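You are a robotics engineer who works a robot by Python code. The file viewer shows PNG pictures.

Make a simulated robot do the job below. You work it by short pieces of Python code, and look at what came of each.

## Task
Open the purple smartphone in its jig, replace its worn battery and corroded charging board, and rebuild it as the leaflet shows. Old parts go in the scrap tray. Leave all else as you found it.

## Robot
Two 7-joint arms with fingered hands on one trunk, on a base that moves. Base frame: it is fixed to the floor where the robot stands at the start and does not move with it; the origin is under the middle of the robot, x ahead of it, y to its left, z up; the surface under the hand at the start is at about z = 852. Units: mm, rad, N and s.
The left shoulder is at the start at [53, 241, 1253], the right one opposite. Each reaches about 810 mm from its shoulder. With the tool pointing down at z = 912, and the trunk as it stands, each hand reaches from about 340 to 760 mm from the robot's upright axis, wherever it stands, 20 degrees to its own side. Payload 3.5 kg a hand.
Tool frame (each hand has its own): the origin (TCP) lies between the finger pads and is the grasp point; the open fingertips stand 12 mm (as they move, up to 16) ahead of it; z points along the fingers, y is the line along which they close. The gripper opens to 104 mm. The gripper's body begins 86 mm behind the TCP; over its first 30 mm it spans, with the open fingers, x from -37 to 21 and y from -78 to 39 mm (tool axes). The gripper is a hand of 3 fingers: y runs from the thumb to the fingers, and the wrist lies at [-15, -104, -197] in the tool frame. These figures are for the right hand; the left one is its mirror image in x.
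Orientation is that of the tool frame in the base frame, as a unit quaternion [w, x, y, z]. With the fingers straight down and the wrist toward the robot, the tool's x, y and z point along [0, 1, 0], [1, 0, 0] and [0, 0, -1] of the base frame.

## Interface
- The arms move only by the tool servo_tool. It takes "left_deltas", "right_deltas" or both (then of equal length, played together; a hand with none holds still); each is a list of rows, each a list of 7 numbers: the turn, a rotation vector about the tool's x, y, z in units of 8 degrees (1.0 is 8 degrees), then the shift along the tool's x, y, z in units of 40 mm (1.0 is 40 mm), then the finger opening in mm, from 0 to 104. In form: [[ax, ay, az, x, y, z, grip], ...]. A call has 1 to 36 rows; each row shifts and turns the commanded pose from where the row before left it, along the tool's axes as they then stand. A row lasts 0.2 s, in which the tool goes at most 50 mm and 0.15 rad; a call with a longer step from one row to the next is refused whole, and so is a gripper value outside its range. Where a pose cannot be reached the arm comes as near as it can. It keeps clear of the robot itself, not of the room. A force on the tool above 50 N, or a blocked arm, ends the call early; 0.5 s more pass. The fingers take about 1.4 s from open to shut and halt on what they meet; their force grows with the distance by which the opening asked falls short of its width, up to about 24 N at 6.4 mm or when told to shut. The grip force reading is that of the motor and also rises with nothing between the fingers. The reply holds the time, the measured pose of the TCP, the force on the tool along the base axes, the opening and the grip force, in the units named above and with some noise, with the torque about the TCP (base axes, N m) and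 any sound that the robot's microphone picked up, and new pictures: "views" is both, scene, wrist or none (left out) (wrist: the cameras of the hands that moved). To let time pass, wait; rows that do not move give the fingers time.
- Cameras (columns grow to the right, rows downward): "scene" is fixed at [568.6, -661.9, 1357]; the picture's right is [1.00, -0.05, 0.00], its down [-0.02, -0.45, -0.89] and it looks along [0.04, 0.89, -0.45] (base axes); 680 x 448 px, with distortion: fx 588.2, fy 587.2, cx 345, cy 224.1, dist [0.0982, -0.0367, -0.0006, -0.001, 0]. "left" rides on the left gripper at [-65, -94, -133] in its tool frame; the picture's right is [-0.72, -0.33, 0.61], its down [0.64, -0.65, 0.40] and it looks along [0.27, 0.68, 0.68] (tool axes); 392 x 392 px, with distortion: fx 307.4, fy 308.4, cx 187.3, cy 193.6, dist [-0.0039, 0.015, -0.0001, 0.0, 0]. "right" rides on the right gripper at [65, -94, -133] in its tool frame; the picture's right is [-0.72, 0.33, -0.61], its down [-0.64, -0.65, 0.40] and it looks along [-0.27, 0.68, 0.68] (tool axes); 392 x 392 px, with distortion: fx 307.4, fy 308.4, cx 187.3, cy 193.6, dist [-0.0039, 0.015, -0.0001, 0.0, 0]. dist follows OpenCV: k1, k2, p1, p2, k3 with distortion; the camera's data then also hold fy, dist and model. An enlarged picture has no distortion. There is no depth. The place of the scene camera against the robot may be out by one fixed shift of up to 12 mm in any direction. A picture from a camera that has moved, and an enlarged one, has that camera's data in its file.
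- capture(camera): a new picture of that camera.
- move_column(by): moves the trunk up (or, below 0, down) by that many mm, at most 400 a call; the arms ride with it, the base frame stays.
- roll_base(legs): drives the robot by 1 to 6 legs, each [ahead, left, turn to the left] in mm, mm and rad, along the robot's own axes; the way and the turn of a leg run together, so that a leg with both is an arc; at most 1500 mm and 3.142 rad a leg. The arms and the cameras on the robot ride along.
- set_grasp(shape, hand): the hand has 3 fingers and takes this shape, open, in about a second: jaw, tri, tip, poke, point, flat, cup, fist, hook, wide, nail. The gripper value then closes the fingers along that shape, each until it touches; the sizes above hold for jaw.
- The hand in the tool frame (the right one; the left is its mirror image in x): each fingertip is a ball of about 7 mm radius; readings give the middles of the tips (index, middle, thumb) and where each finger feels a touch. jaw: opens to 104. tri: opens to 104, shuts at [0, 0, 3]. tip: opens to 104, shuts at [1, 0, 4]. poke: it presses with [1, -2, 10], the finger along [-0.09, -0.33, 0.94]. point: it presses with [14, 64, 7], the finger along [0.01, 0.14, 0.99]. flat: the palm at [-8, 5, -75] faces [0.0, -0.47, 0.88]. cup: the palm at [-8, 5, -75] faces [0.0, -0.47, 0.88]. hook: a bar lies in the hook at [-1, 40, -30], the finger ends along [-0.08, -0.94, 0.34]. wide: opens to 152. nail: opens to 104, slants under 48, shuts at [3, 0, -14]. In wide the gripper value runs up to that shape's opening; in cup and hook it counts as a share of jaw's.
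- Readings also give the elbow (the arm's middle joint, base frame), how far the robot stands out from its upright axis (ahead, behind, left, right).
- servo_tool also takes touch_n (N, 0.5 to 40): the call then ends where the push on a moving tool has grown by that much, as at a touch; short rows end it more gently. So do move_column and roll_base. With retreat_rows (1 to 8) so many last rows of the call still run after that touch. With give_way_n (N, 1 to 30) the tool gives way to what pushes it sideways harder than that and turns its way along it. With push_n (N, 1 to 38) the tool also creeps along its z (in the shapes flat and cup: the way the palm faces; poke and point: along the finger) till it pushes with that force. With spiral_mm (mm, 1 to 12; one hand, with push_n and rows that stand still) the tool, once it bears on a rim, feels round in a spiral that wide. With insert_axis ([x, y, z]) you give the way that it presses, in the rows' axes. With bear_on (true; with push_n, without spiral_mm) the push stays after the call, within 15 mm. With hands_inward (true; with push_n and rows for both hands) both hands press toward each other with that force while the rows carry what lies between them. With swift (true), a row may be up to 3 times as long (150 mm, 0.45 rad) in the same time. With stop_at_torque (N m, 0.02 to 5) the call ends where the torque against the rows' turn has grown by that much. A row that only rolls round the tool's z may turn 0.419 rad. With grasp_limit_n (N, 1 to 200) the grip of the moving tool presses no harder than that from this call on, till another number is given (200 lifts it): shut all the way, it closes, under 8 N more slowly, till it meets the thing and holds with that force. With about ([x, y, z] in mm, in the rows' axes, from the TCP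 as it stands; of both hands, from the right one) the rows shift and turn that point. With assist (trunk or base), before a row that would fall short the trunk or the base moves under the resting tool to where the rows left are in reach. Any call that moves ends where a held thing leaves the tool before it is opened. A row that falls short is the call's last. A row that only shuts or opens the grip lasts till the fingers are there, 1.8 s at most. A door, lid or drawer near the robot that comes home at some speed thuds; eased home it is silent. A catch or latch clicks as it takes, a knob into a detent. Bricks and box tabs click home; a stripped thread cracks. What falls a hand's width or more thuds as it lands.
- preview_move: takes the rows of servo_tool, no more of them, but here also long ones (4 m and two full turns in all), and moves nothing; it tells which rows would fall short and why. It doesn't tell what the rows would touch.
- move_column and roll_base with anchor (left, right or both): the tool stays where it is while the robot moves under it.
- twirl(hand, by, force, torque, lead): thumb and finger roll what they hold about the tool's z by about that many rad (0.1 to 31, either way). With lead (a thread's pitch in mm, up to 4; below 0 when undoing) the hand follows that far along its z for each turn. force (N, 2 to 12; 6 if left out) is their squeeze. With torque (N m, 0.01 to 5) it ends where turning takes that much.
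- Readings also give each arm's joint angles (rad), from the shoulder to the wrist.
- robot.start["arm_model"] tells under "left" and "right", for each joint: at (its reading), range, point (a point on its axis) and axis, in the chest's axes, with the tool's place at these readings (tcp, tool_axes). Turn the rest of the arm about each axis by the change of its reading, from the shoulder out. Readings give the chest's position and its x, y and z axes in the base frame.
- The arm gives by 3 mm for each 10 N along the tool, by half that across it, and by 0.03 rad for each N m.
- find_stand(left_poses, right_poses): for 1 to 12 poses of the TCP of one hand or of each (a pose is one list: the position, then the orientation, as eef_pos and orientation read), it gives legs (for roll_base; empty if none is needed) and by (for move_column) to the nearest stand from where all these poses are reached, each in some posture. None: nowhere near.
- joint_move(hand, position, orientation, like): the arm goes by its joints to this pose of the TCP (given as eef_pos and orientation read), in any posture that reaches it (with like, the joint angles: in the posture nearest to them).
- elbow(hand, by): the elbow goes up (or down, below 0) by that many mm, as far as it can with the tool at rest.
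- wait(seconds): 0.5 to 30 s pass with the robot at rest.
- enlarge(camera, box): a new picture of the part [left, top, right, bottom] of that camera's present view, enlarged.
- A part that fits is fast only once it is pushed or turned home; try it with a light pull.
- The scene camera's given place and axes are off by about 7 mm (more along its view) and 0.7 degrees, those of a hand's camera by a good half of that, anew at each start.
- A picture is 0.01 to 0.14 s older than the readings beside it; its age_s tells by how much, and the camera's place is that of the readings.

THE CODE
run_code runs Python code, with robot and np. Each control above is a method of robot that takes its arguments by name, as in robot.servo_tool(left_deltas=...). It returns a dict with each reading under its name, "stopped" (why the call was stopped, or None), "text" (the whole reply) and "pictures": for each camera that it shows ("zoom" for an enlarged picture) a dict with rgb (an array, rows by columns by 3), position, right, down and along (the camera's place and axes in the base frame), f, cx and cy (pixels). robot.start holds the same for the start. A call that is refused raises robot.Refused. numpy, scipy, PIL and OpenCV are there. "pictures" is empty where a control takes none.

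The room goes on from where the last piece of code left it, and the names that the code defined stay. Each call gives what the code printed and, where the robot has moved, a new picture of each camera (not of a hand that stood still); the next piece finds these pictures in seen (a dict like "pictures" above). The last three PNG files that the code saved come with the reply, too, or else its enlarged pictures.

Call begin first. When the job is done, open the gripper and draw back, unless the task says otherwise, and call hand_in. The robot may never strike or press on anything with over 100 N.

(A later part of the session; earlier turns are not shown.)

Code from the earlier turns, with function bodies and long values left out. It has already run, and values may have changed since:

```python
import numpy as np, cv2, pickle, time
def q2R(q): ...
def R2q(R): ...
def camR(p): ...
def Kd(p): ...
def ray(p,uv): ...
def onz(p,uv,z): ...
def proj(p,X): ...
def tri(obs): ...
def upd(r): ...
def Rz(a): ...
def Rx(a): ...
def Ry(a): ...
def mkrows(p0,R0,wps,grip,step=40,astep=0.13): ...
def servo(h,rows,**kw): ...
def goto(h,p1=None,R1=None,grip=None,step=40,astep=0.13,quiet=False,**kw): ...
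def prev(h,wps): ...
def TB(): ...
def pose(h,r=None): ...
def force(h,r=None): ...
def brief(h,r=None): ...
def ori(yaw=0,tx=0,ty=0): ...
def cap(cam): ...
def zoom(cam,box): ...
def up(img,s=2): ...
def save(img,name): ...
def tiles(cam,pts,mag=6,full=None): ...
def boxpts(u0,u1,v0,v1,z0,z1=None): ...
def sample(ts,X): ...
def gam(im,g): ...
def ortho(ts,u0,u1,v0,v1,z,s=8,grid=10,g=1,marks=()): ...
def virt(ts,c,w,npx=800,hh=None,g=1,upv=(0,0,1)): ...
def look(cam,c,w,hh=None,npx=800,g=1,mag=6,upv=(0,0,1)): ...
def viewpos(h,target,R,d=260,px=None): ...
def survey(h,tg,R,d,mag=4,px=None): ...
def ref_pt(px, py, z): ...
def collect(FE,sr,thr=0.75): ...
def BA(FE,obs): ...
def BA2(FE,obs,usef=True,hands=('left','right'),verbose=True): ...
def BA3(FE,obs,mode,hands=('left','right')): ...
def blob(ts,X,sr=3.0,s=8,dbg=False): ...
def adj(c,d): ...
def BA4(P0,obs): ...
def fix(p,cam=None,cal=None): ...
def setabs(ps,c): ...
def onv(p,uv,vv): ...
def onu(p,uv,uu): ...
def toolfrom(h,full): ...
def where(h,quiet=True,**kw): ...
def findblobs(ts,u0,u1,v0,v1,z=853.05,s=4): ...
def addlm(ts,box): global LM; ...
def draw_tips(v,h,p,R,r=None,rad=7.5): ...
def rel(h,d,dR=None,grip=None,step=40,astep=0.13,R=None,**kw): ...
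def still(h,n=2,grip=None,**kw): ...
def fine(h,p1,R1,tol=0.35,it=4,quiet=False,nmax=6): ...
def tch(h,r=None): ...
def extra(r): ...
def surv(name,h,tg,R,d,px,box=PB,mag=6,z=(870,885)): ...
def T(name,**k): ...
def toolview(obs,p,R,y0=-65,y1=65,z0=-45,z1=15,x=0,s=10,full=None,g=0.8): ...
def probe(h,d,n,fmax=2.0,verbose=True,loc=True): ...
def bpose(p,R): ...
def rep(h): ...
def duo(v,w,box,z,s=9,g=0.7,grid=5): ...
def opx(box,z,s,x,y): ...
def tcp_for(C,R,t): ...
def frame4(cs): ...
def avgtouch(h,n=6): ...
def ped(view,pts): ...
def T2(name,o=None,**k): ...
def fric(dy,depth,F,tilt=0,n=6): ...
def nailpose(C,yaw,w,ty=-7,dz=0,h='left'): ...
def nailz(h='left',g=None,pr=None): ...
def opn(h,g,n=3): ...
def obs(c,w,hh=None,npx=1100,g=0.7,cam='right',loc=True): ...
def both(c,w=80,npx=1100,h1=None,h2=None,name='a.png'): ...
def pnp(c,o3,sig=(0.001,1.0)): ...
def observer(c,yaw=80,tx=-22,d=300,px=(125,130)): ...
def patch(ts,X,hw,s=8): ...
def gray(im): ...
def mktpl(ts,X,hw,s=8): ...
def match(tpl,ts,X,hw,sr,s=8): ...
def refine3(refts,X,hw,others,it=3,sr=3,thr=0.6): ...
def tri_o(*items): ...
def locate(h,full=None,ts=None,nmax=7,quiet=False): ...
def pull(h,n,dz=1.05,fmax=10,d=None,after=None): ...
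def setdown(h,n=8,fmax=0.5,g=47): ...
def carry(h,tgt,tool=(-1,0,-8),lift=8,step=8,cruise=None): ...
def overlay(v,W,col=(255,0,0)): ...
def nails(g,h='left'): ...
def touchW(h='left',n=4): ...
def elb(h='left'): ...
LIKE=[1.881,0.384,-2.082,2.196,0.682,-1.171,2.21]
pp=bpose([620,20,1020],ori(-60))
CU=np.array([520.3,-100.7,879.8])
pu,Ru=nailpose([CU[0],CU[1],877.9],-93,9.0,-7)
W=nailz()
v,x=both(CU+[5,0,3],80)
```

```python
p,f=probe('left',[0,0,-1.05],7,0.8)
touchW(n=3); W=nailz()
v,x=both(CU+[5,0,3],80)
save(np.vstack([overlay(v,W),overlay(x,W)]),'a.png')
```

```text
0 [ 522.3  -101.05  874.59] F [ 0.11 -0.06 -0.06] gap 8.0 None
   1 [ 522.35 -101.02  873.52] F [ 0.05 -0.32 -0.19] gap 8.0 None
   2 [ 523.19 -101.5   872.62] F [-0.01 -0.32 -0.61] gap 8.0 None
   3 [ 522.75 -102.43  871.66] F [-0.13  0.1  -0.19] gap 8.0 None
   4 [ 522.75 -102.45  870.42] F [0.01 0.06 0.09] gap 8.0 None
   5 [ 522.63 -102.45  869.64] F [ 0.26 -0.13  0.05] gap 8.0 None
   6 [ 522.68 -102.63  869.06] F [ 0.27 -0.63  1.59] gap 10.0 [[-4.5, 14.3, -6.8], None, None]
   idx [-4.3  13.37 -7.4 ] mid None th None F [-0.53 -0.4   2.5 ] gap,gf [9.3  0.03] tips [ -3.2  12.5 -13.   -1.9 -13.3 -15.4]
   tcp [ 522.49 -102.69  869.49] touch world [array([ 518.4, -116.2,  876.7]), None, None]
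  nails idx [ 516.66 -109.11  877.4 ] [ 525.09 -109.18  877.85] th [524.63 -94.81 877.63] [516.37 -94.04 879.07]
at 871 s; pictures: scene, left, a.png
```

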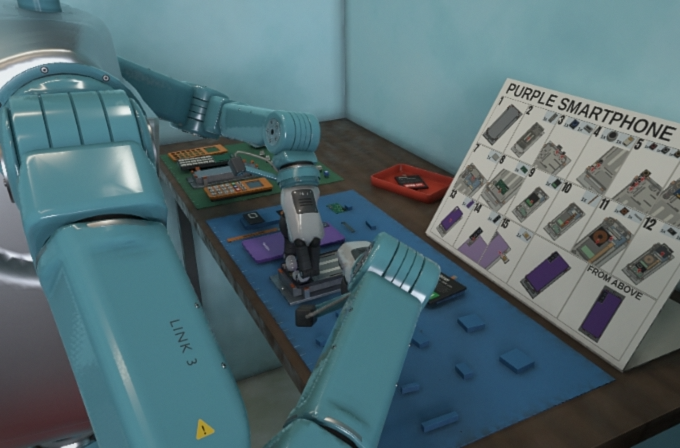

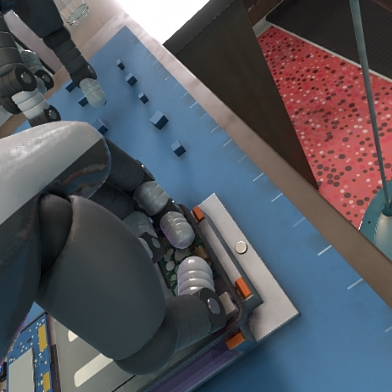

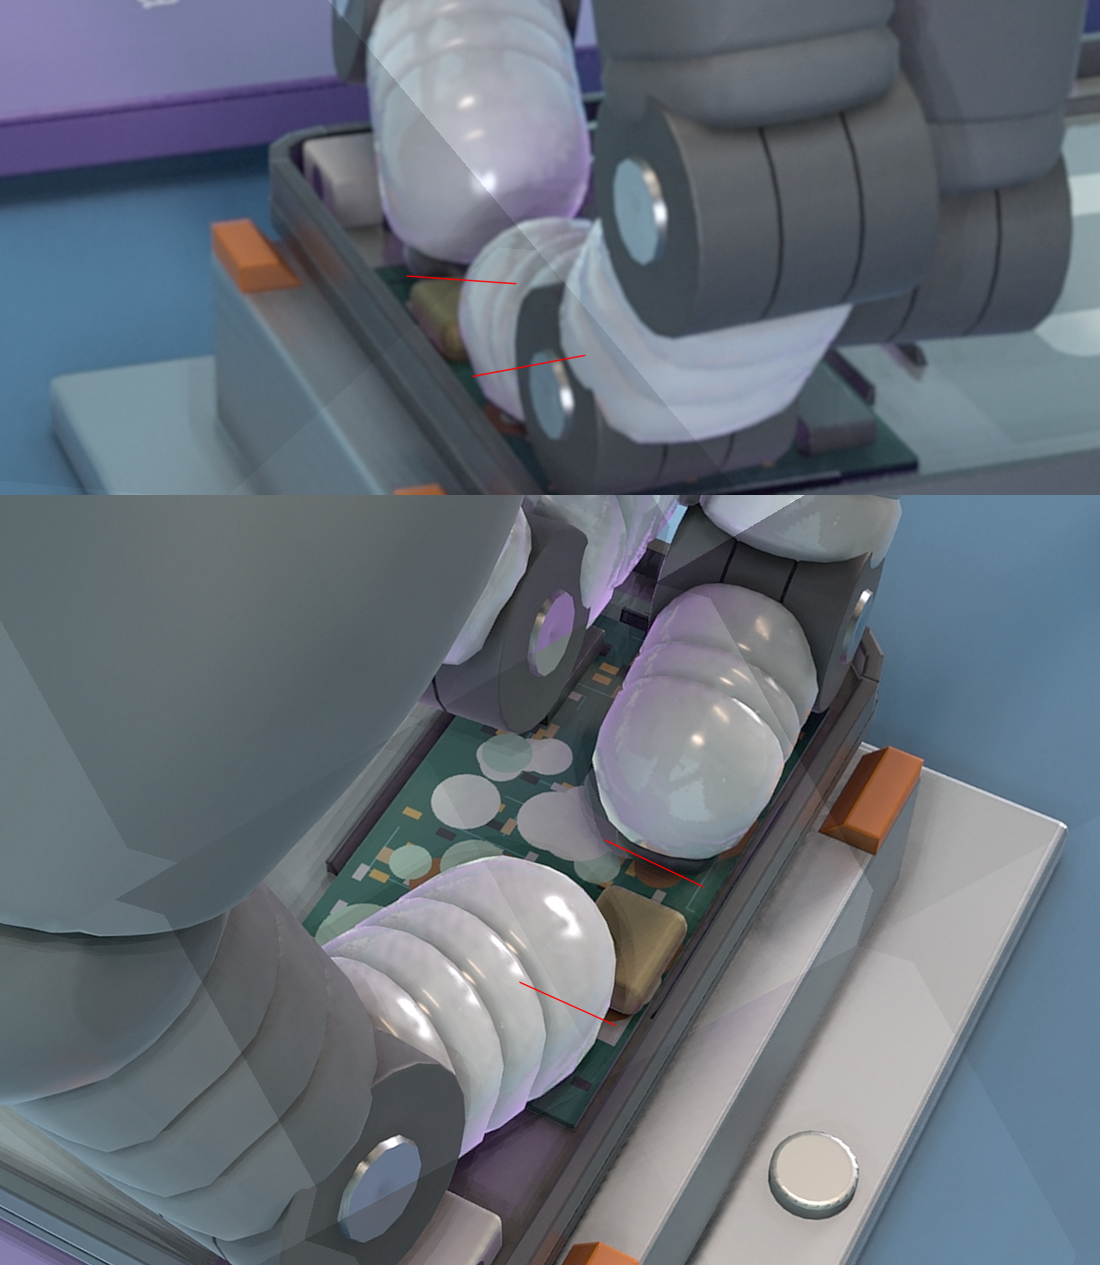

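```python
rel('left',[0,1.15,0.6]); still('left',2); rep('left')
r=still('left',4,grip=0,grasp_limit_n=12); rep('left'); touchW(n=3); W=nailz()
v,x=both(CU+[5,0,3],80)
save(np.vstack([overlay(v,W),overlay(x,W)]),'a.png')
```

```text
left p [ 525.16 -102.    870.1 ] F [-0.2 -0.1  1.3] gap 8.6 gf 0.0 [[-2.9, 13.0, -5.8], None, None]
   left p [ 525.29 -101.95  869.8 ] F [ 1.21 -2.7   1.69] gap 3.5 gf 12.7 [[-4.1, 3.9, -7.2], None, [-3.0, -5.4, -7.5]]
   idx [-3.9   4.   -7.13] mid None th [-3.2  -5.97 -8.2 ] F [ 2.53 -3.78  1.42] gap,gf [ 3.5  12.23] tips [ -3.2   7.9 -13.8  -3.4 -10.3 -15.3]
   tcp [ 523.87 -101.81  869.62] touch world [array([ 520.6, -106. ,  876.9]), None, array([521.9, -96.2, 878.4])]
  nails idx [ 517.75 -105.38  877.67] [ 526.17 -105.43  878.17] th [525.39 -96.84 877.75] [517.12 -96.1  879.14]
at 875 s; pictures: scene, left, a.png
```

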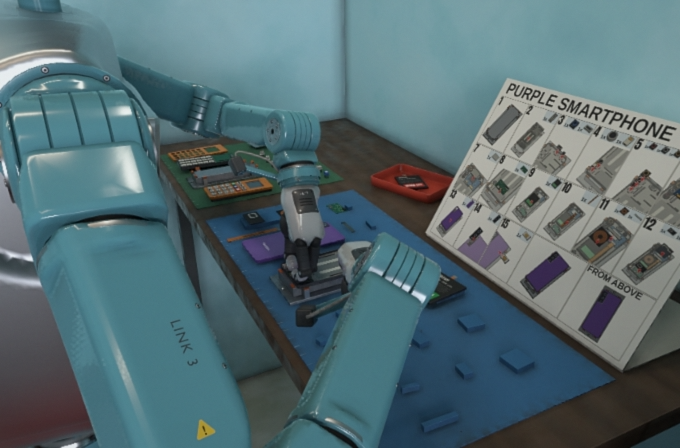

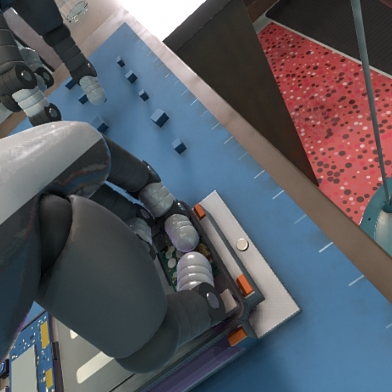

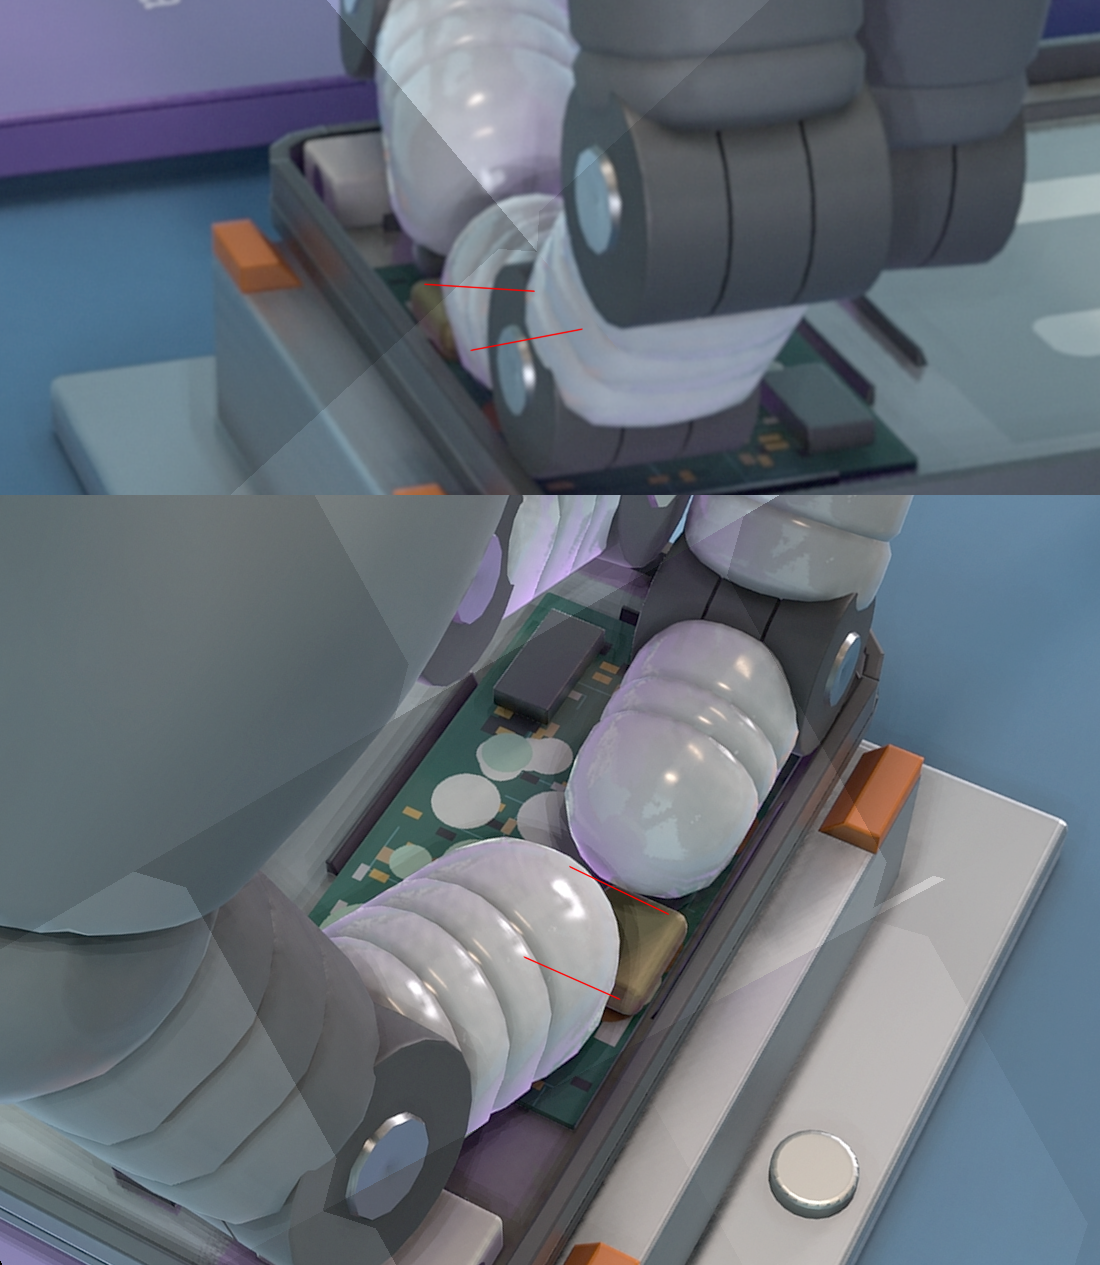

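```python
rel('left',[0.4,-0.7,0.9]); still('left',3); rep('left')
pull('left',7,fmax=9,after=7)
touchW(n=2); W=nailz()
v,x=both(CU+[5,0,3],80)
save(np.vstack([overlay(v,W),overlay(x,W)]),'a.png')
```

```text
left p [ 525.34 -102.08  869.9 ] F [ 2.16 -1.99  0.04] gap 2.9 gf 11.3 [[-3.9, 4.0, -7.2], None, [-3.5, -5.8, -8.2]]
   left p [ 525.38 -101.99  870.1 ] F [ 1.91 -2.99 -1.52] gap 2.7 gf 11.6 [[-3.7, 2.7, -7.2], None, [-3.0, -6.2, -7.1]]
  >> heard: pop
   left p [ 523.19 -100.78  872.2 ] F [0.14 0.14 0.23] gap 2.3 gf 7.5 [[-3.6, 3.2, -6.5], None, [-2.8, -7.3, -7.9]]
   idx [-3.75  2.85 -6.8 ] mid None th [-3.25 -6.8  -7.1 ] F [-0.02  0.02  0.01] gap,gf [2.2 7.1] tips [ -3.6   6.6 -13.4  -3.4 -10.3 -15.3]
   tcp [ 522.95 -101.48  871.6 ] touch world [array([ 519.9, -104.5,  878.6]), None, array([520.9, -95. , 879.4])]
  nails idx [ 516.8  -104.36  879.77] [ 525.23 -104.43  880.24] th [524.4  -97.14 879.76] [516.14 -96.37 881.17]
at 880 s; pictures: scene, a.png
```

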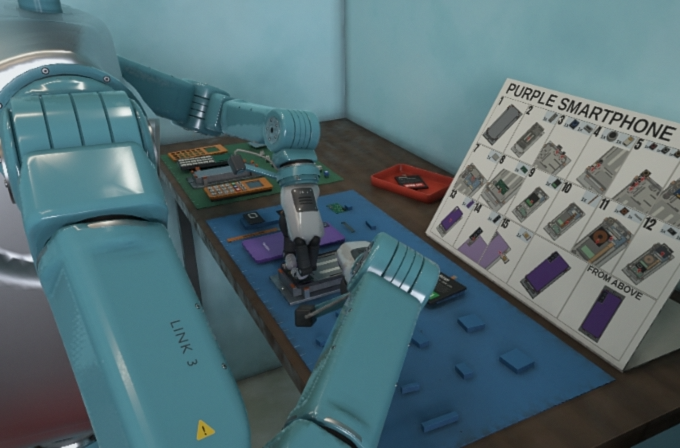

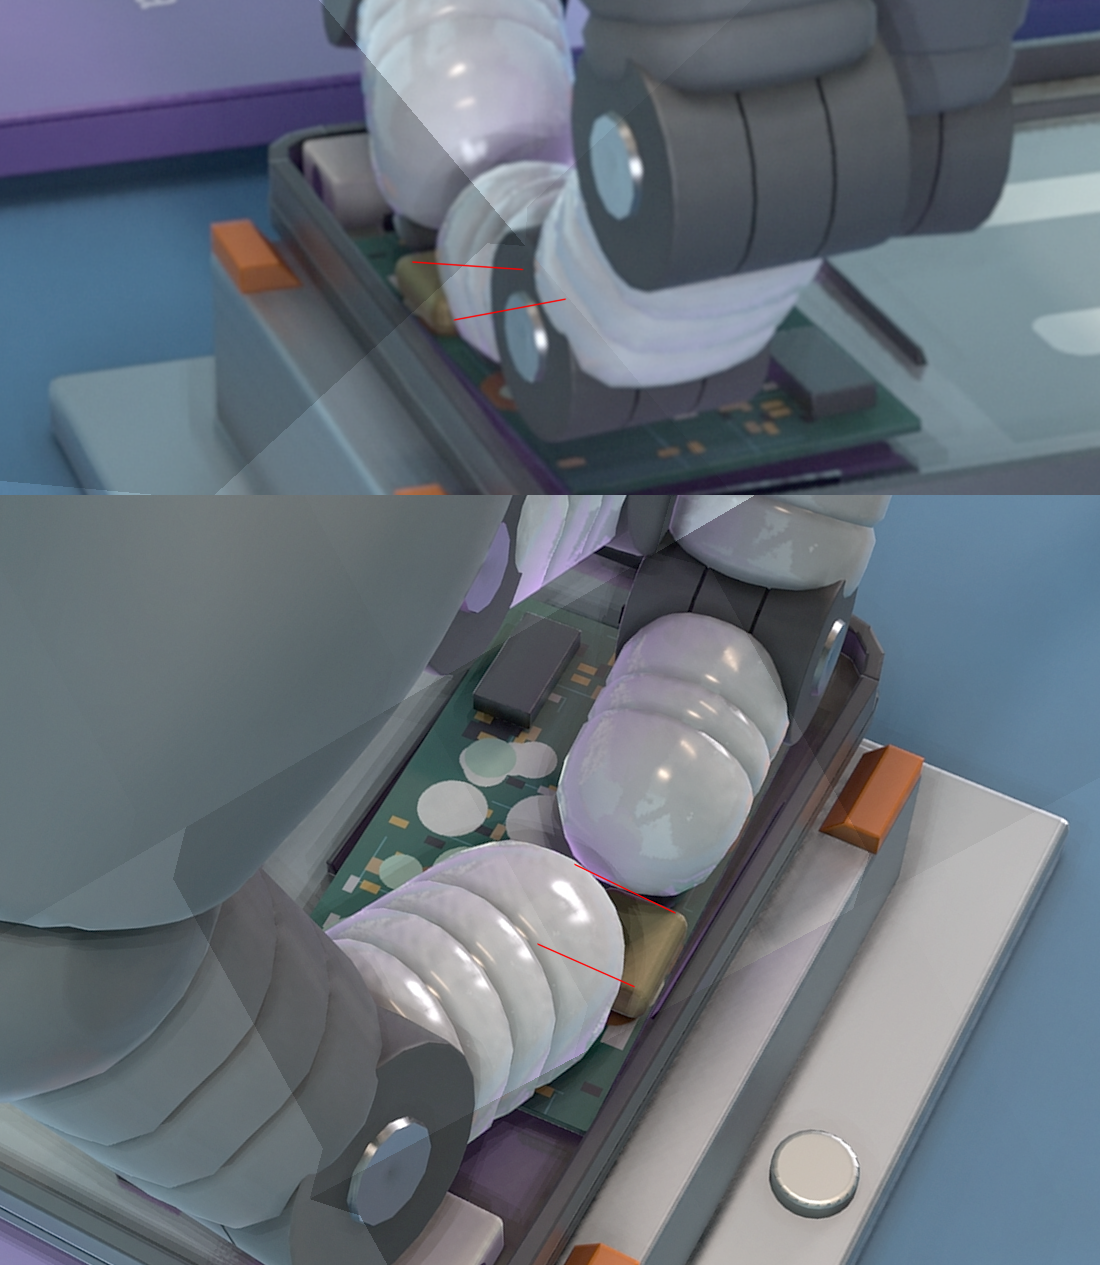

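```python
r=rel('left',[1.5,0,5],step=1.5); rep('left')
r=rel('left',[0,0,28],step=4); rep('left')
v,x=both(CU+[8,-5,35],90)
p,R=pose('left')
for y in (40,60,80): print(y); prev('left',[([700,60,905],R),([800,100,905],Rz(y/2)@R),([915,110,895],Rz(y)@R),([915,110,855],Rz(y)@R)])
```

```text
left p [ 525.65 -100.91  877.  ] F [ 0.53  0.2  -0.1 ] gap 2.2 gf 6.9 [[-4.3, 3.1, -6.8], None, [-2.3, -6.8, -6.9]]
   left p [ 526.44 -100.39  905.6 ] F [0.38 0.6  0.8 ] gap 2.2 gf 6.9 [[-3.5, 3.4, -6.6], None, [-2.9, -7.6, -7.7]]
40
left hand would fall short: row 6, 7, 8 (row 6: the arm is stretched; short by 27.0 mm and 0.087 rad; the last pose is in reach with the trunk moved by -150.0 mm; with assist the robot looks for a place from which the rows are in reach)
left fingertips at the last pose, as now bent (base frame): [[795.0, 470.0, 865.0], [797.0, 490.0, 910.0], [779.0, 480.0, 868.0]]
60
left hand would fall short: row 7, 8 (row 7: the arm is stretched; short by 43.0 mm and 0.192 rad; the last pose is in reach with the trunk moved by -200.0 mm; with assist the robot looks for a place from which the rows are in reach)
left fingertips at the last pose, as now bent (base frame): [[796.0, 473.0, 866.0], [792.0, 492.0, 910.0], [779.0, 477.0, 868.0]]
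80
left hand would fall short: row 10 (row 10: the arm is stretched; short by 30.0 mm and 0.0 rad; the last pose is in reach with the trunk moved by -100.0 mm; with assist the robot looks for a place from which the rows are in reach)
left fingertips at the last pose, as now bent (base frame): [[797.0, 475.0, 865.0], [786.0, 492.0, 910.0], [779.0, 473.0, 868.0]]
at 882 s; pictures: scene, left, a.png
```

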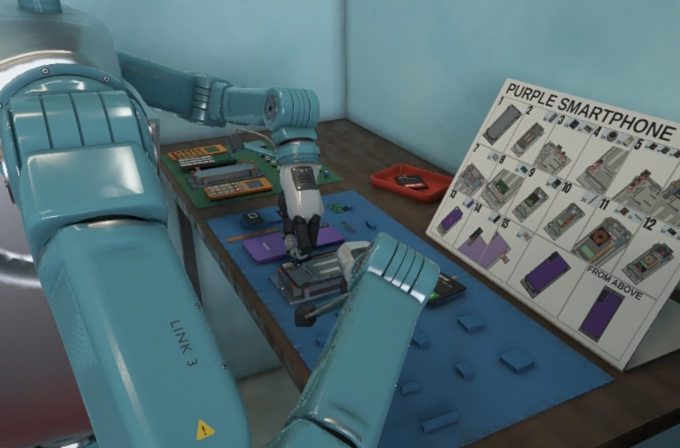

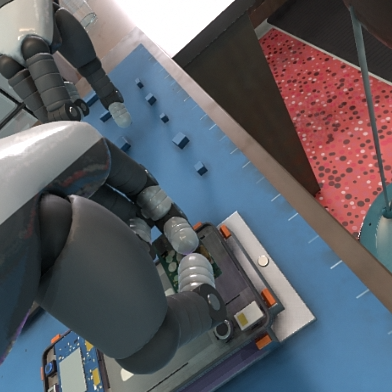

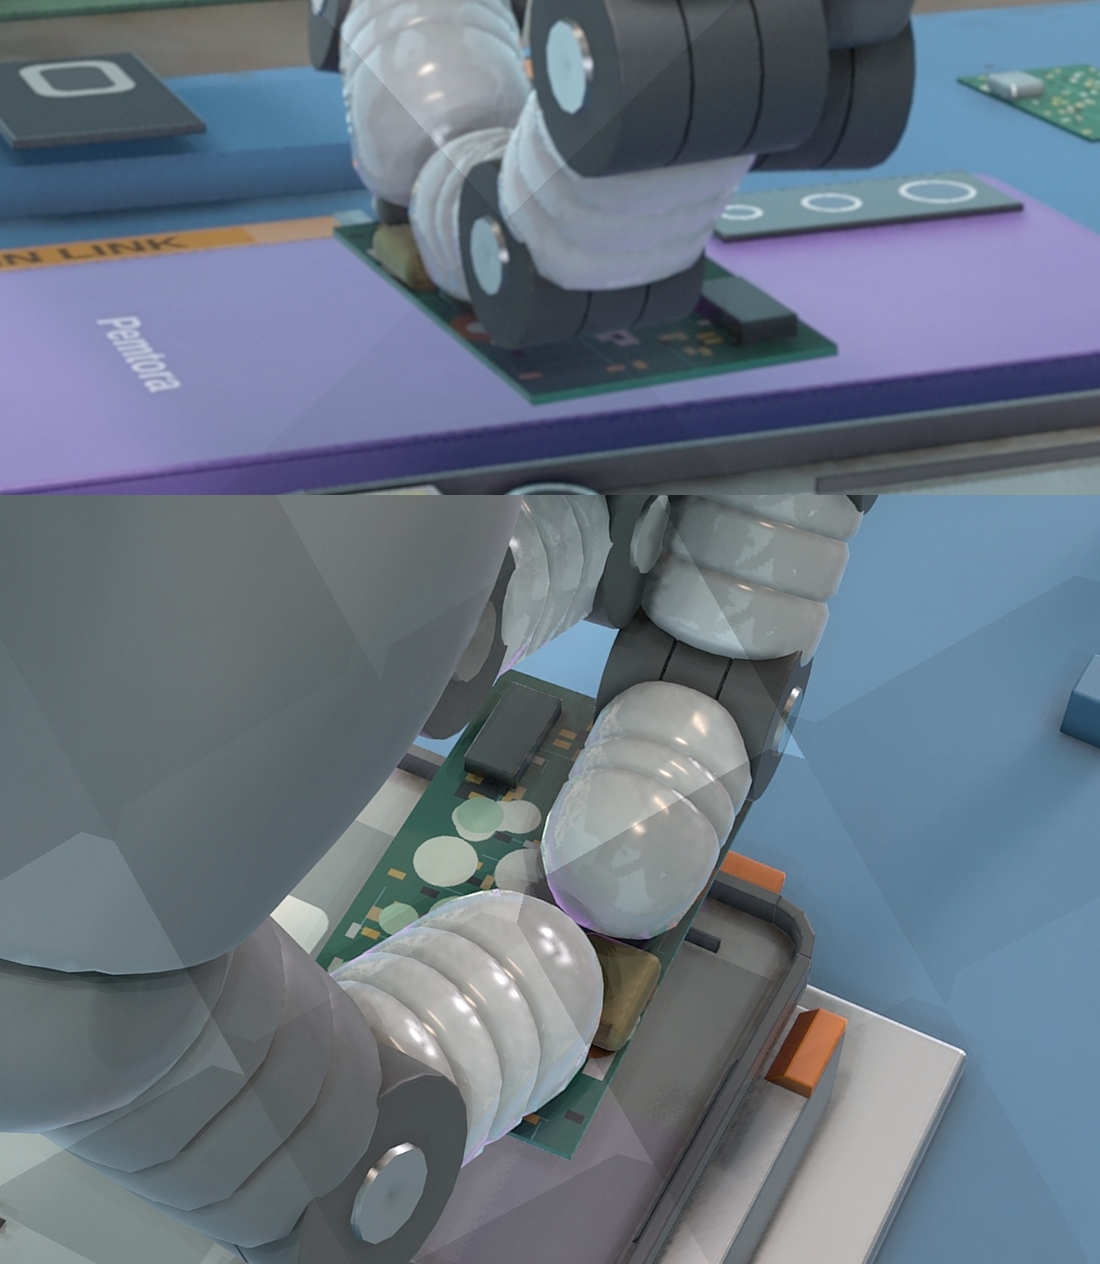

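```python
rel('right',[30,-30,120]); 
r=rel('left',[60,70,10],Rz(35),step=10,astep=0.06); rep('left'); elb()
if not r['stopped']: r=rel('left',[70,60,0],Rz(50),step=10,astep=0.06); rep('left'); elb()
if not r['stopped']: r=rel('left',[80,50,0],Rz(20),step=10,astep=0.06); rep('left'); elb()
p,R=pose('left'); print(np.degrees(np.arctan2(R[1,1],R[0,1])))
```

```text
left p [585.25 -31.07 915.2 ] F [ 0.74  0.43 -0.3 ] gap 2.2 gf 6.9 [[-3.8, 2.2, -7.1], None, [-2.7, -7.5, -8.2]]
   elbow [ 462.75  326.66 1075.5 ] [1.182, 0.787, -1.22, 2.159, 1.189, -1.133, 0.311]
   left p [656.19  29.14 915.3 ] F [ 0.67  0.03 -0.6 ] gap 2.2 gf 6.7 [[-3.2, 2.2, -6.9], None, [-3.1, -6.2, -8.8]]
   elbow [ 452.09  332.69 1069.6 ] [1.115, 0.812, -1.147, 2.173, 0.747, -1.388, 1.133]
   left p [735.65  79.56 915.3 ] F [0.13 1.26 0.5 ] gap 2.2 gf 7.7 [[-2.0, 1.8, -7.5], None, [-2.5, -6.8, -6.9]]
   elbow [ 468.87  318.84 1074.1 ] [1.166, 0.754, -1.114, 1.902, 0.693, -1.442, 1.257]
11.734389205367878
at 892 s; pictures: scene, right, left
```

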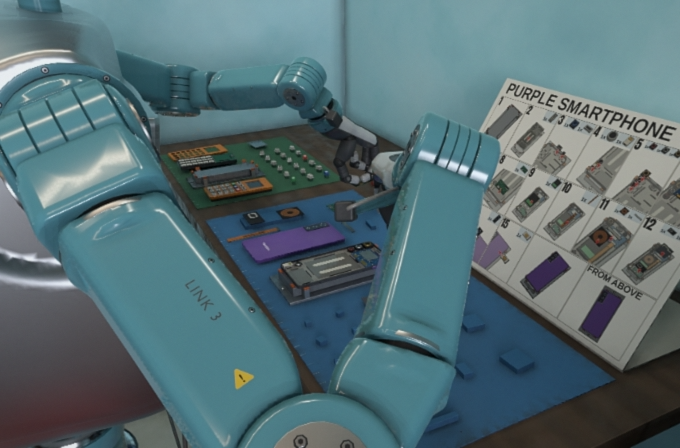

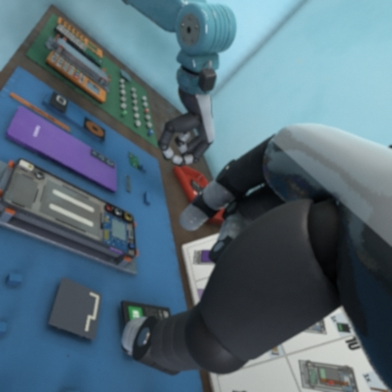

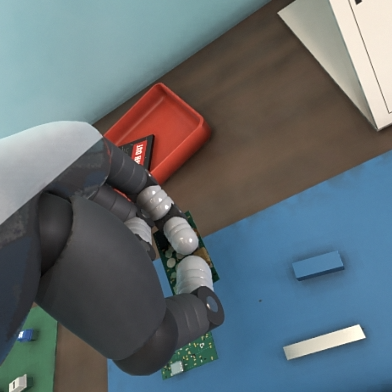

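```python
r=upd(robot.move_column(by=-90,anchor='left')); extra(r); rep('left'); elb(); rep('right'); elb('right')
p,R=pose('left'); R1=Rz(8)@R
r=prev('left',[([920,101,890],R1),([920,101,848],R1)])
if 'every row' in r['text']:
    r=rel('left',np.array([920,101,890])-p,Rz(8),step=10); rep('left'); elb()
p,R=pose('left')
pts=[p+R@np.array(t) for t in [(-3,-42,-18),(-3,42,-30),(-7,-16,-7),(-7,29,-7),(19,29,-7),(19,-16,-7)]]; print(np.array(pts))
l=cap('left'); save(ortho([l],820,1000,30,220,866,s=4,grid=20,marks=pts),'a.png')
```

```text
left p [735.83  79.48 915.5 ] F [-0.19 -0.9   0.5 ] gap 2.6 gf 6.5 [[-3.1, 1.8, -7.8], None, [-3.2, -7.0, -7.7]]
   elbow [ 507.4   327.09 1016.8 ] [1.386, 0.782, -0.993, 2.068, 0.866, -1.682, 1.278]
   right p [ 572.43 -288.59  934.3 ] F [-0.67 -0.03 -0.2 ] gap 60.3 gf 0.1 None
   elbow [ 332.46 -626.51  979.  ] [0.33, 1.157, 0.023, 2.419, 1.78, -1.007, -0.428]
every row is in reach
left fingertips at the last pose, as now bent (base frame): [[804.0, 475.0, 861.0], [785.0, 483.0, 905.0], [789.0, 463.0, 863.0]]
   left p [919.   101.74 889.6 ] F [ 0.51 -0.34  0.  ] gap 1.9 gf 7.5 [[-3.3, 3.1, -7.2], None, [-3.7, -5.8, -7.3]]
   elbow [ 570.53  228.16 1034.3 ] [1.543, 0.405, -1.049, 1.073, 0.757, -1.346, 0.935]
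[[880.62  87.29 909.98]
 [959.74 117.01 917.53]
 [906.36  90.79 898.23]
 [948.7  105.85 895.91]
 [939.9  130.1  892.69]
 [897.56 115.04 895.01]]
at 899 s; pictures: scene, right, left, a.png
```

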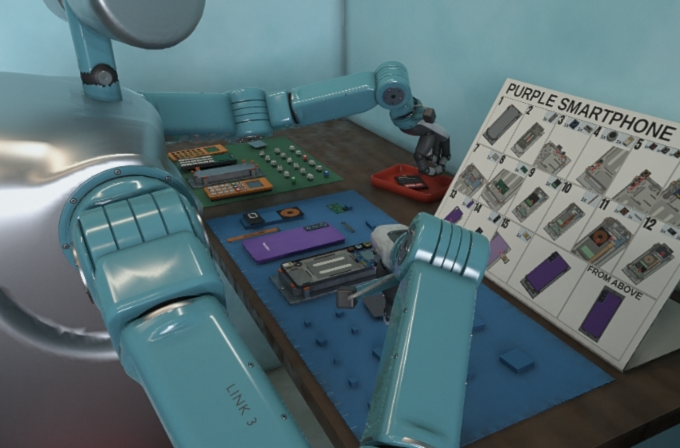

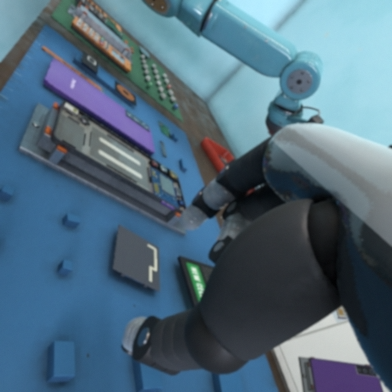

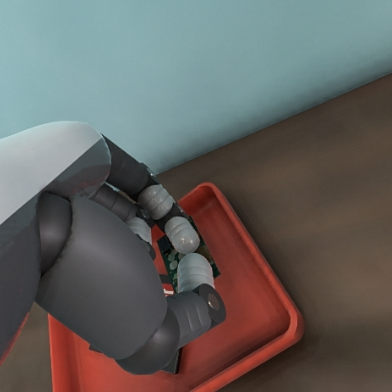

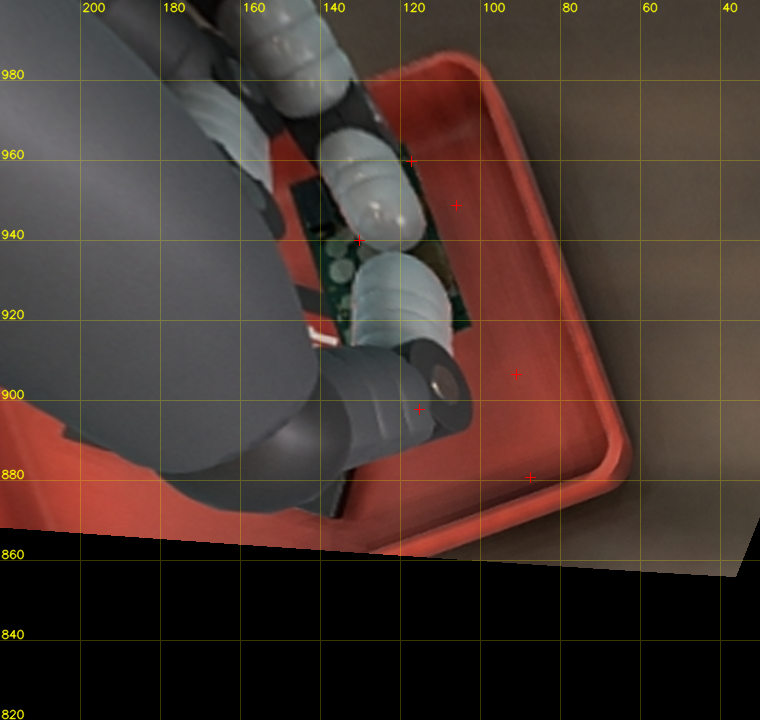

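```python
rel('left',[7.5,0.5,0],step=4)
r=rel('left',[0,0,-32],step=4,touch_n=2.0); rep('left'); elb()
p,f=probe('left',[0,0,-2.0],7,0.7,loc=False)
s=look('scene',[915,120,865],200,120,1100,0.8); save(s['rgb'],'a.png')
```

```text
left p [928.66 101.98 857.6 ] F [ 0.45  0.02 -0.6 ] gap 1.7 gf 6.8 [[-2.7, 3.3, -6.8], None, [-2.7, -6.0, -6.4]]
   elbow [ 570.79  221.24 1022.2 ] [1.497, 0.377, -1.054, 1.004, 0.728, -1.267, 0.925]
   0 [927.17 102.32 854.2 ] F [-0.14 -0.16  0.08] gap 1.7 [[-3.2, 3.4, -6.3], None, [-2.9, -6.4, -6.4]]
   1 [926.77 102.17 854.  ] F [-0.03 -0.09 -0.05] gap 2.5 [[-4.0, 2.1, -6.9], None, [-2.6, -7.4, -7.8]]
   2 [927.64 102.88 851.1 ] F [-0.34 -0.36 -0.19] gap 2.5 [[-4.3, 1.7, -7.4], None, [-3.7, -6.6, -7.3]]
   3 [927.16 103.53 848.9 ] F [ 0.03 -0.4  -0.13] gap 2.5 [[-4.3, 1.9, -7.3], None, [-2.8, -6.8, -7.2]]
   4 [927.61 102.34 849.8 ] F [0.34 0.11 2.45] gap 2.8 [[-3.3, 2.5, -6.4], None, [-3.0, -6.9, -6.8]]
at 908 s; pictures: scene, left, a.png
```

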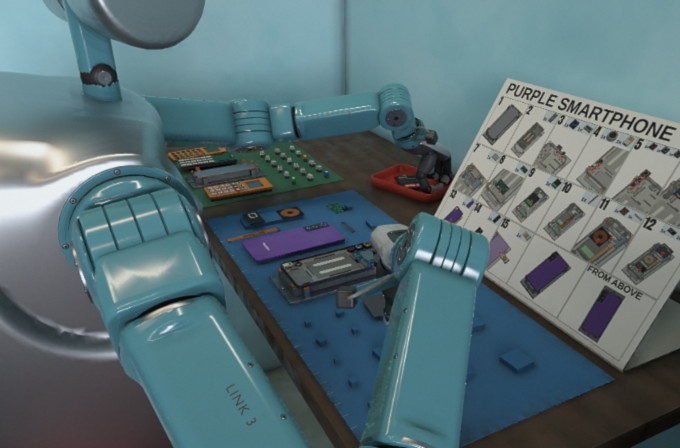

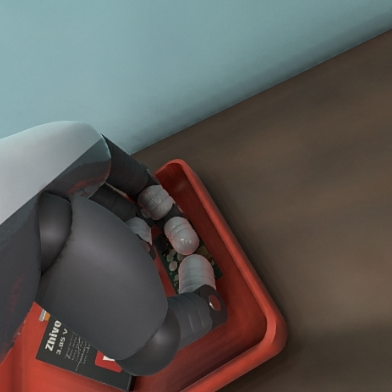

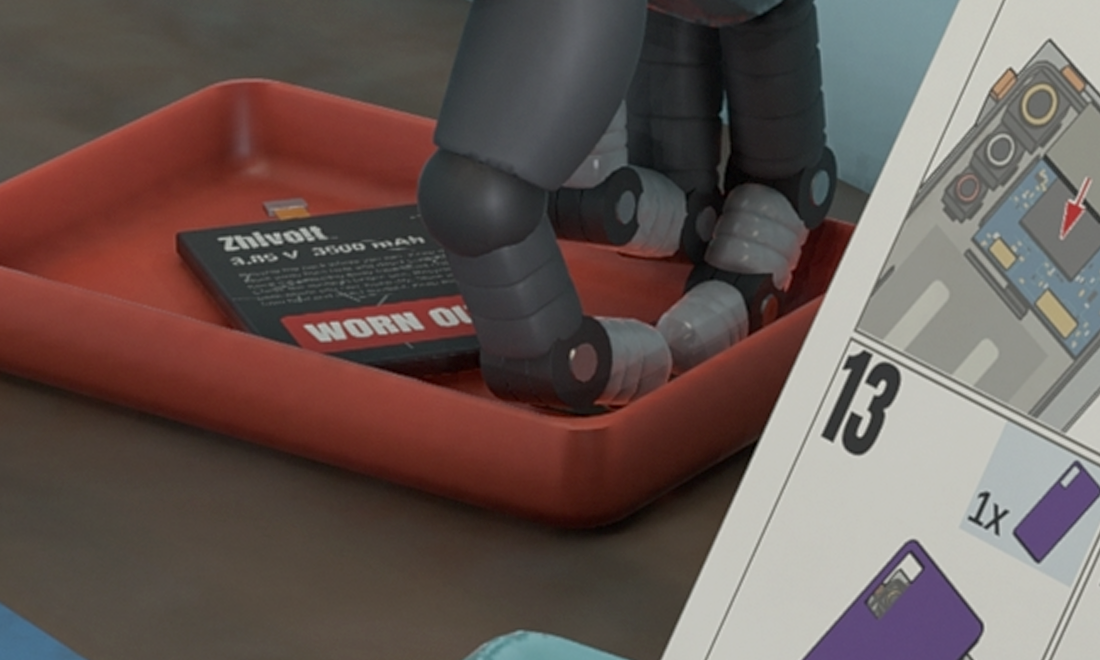

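```python
rel('left',[0,0,1.1])
r=opn('left',10); rep('left')
r=rel('left',[0,0,12],step=4); r=rel('left',[0,0,40],step=10); rep('left')
r=rel('left',[-50,40,10],step=15); elb()
l=cap('left'); save(up(l['rgb'],2),'a.png')
r=upd(robot.move_column(by=90)); extra(r); rep('left'); rep('right')
s=look('scene',[915,140,865],220,120,1100,0.8); save(s['rgb'],'b.png')
```

```text
left p [927.61 102.34 849.8 ] F [0.03 0.18 0.07] gap 10.1 gf 0.0 None
   left p [927.54 101.93 900.9 ] F [0.43 0.46 0.2 ] gap 10.1 gf 0.1 None
   elbow [ 542.24  285.97 1032.9 ] [1.501, 0.607, -1.009, 1.375, 0.812, -1.452, 0.984]
   left p [878.58 141.22 998.7 ] F [ 0.03 -0.67 -0.4 ] gap 10.1 gf 0.1 None
   right p [ 572.89 -286.6  1023.2 ] F [ 0.9  -0.19  1.2 ] gap 60.3 gf 0.0 None
at 915 s; pictures: scene, right, left, a.png, b.png
```

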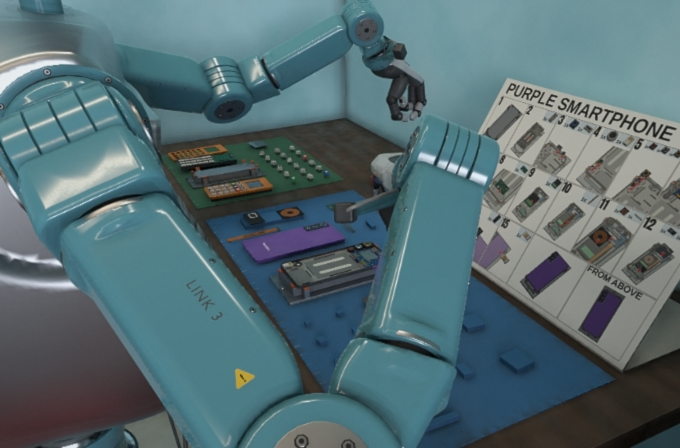

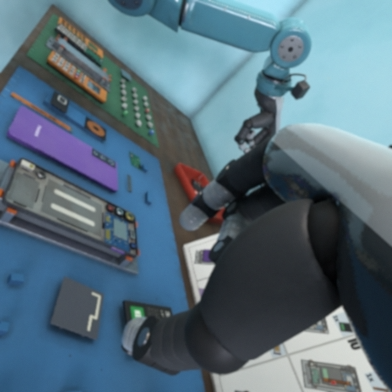

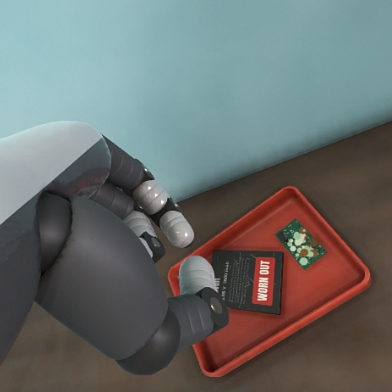

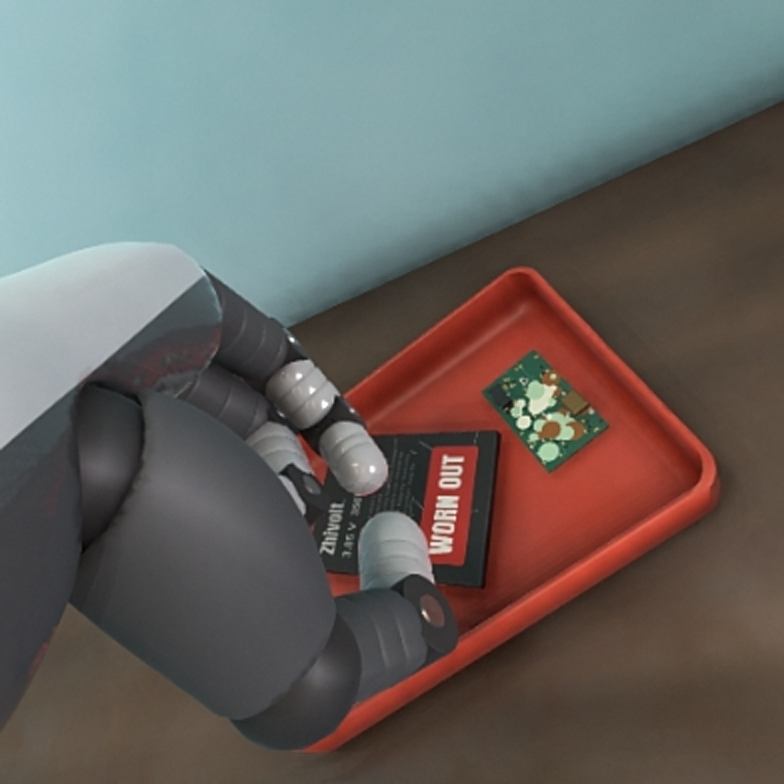

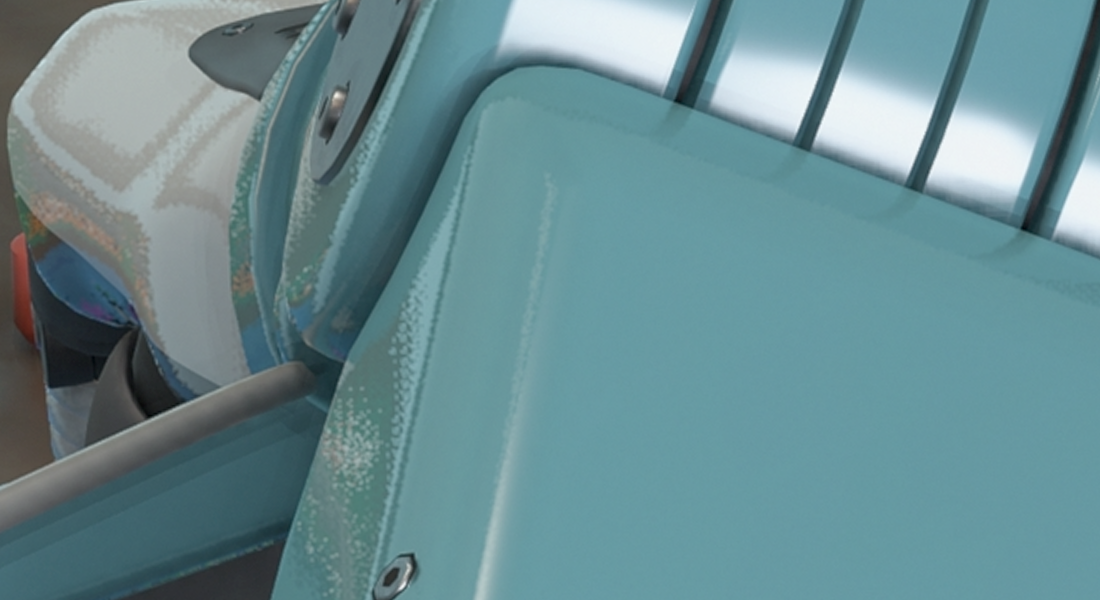

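```python
goto('left',[740,120,990],ori(-20),step=25,astep=0.1); elb()
Rs=ori(-35,28,-8)
ts=surv('N1','left',[708,136,854],Rs,200,(275,150),box=(685,735,105,165),z=(853,858)); elb()
a=ortho(ts,688,732,106,164,853.85,s=16,grid=5,g=0.8); b=ortho(ts,688,732,106,164,857.0,s=16,grid=5,g=0.8)
save(np.vstack([a,b]),'a.png')
ts=surv('E1','left',[535,-103,877],Rs,220,(275,150),box=(505,560,-142,-60),z=(875,882)); elb()
save(ortho(ts,508,556,-140,-62,877.2,s=14,grid=5,g=0.7),'b.png')
```

```text
left err [-0.83 -0.87  0.3 ] rot [ 0.03 -0.36 -0.05]
   elbow [ 452.46  312.66 1038.2 ] [0.97, 0.684, -0.518, 1.89, 0.871, -1.564, 0.326]
locate left n 3 d [-0.4   1.26 -0.08] rot [0.01 0.01 0.01] res 0.02 [np.int64(12), np.int64(10), np.int64(11)]
cam [ 689.56  183.   1045.04]
   elbow [ 475.75  297.18 1053.8 ] [1.08, 0.63, -0.656, 1.21, 1.073, -1.686, -0.243]
locate left n 7 d [1.25 0.88 0.88] rot [-0.11  0.12 -0.04] res 0.09 [np.int64(28), np.int64(45), np.int64(32), np.int64(9), np.int64(42), np.int64(14), np.int64(34)]
cam [ 514.99  -53.02 1086.7 ]
   elbow [ 493.31  260.8  1045.2 ] [1.119, 0.518, -1.058, 2.094, 1.168, -1.77, 0.815]
at 922 s; pictures: scene, left, a.png, b.png
```

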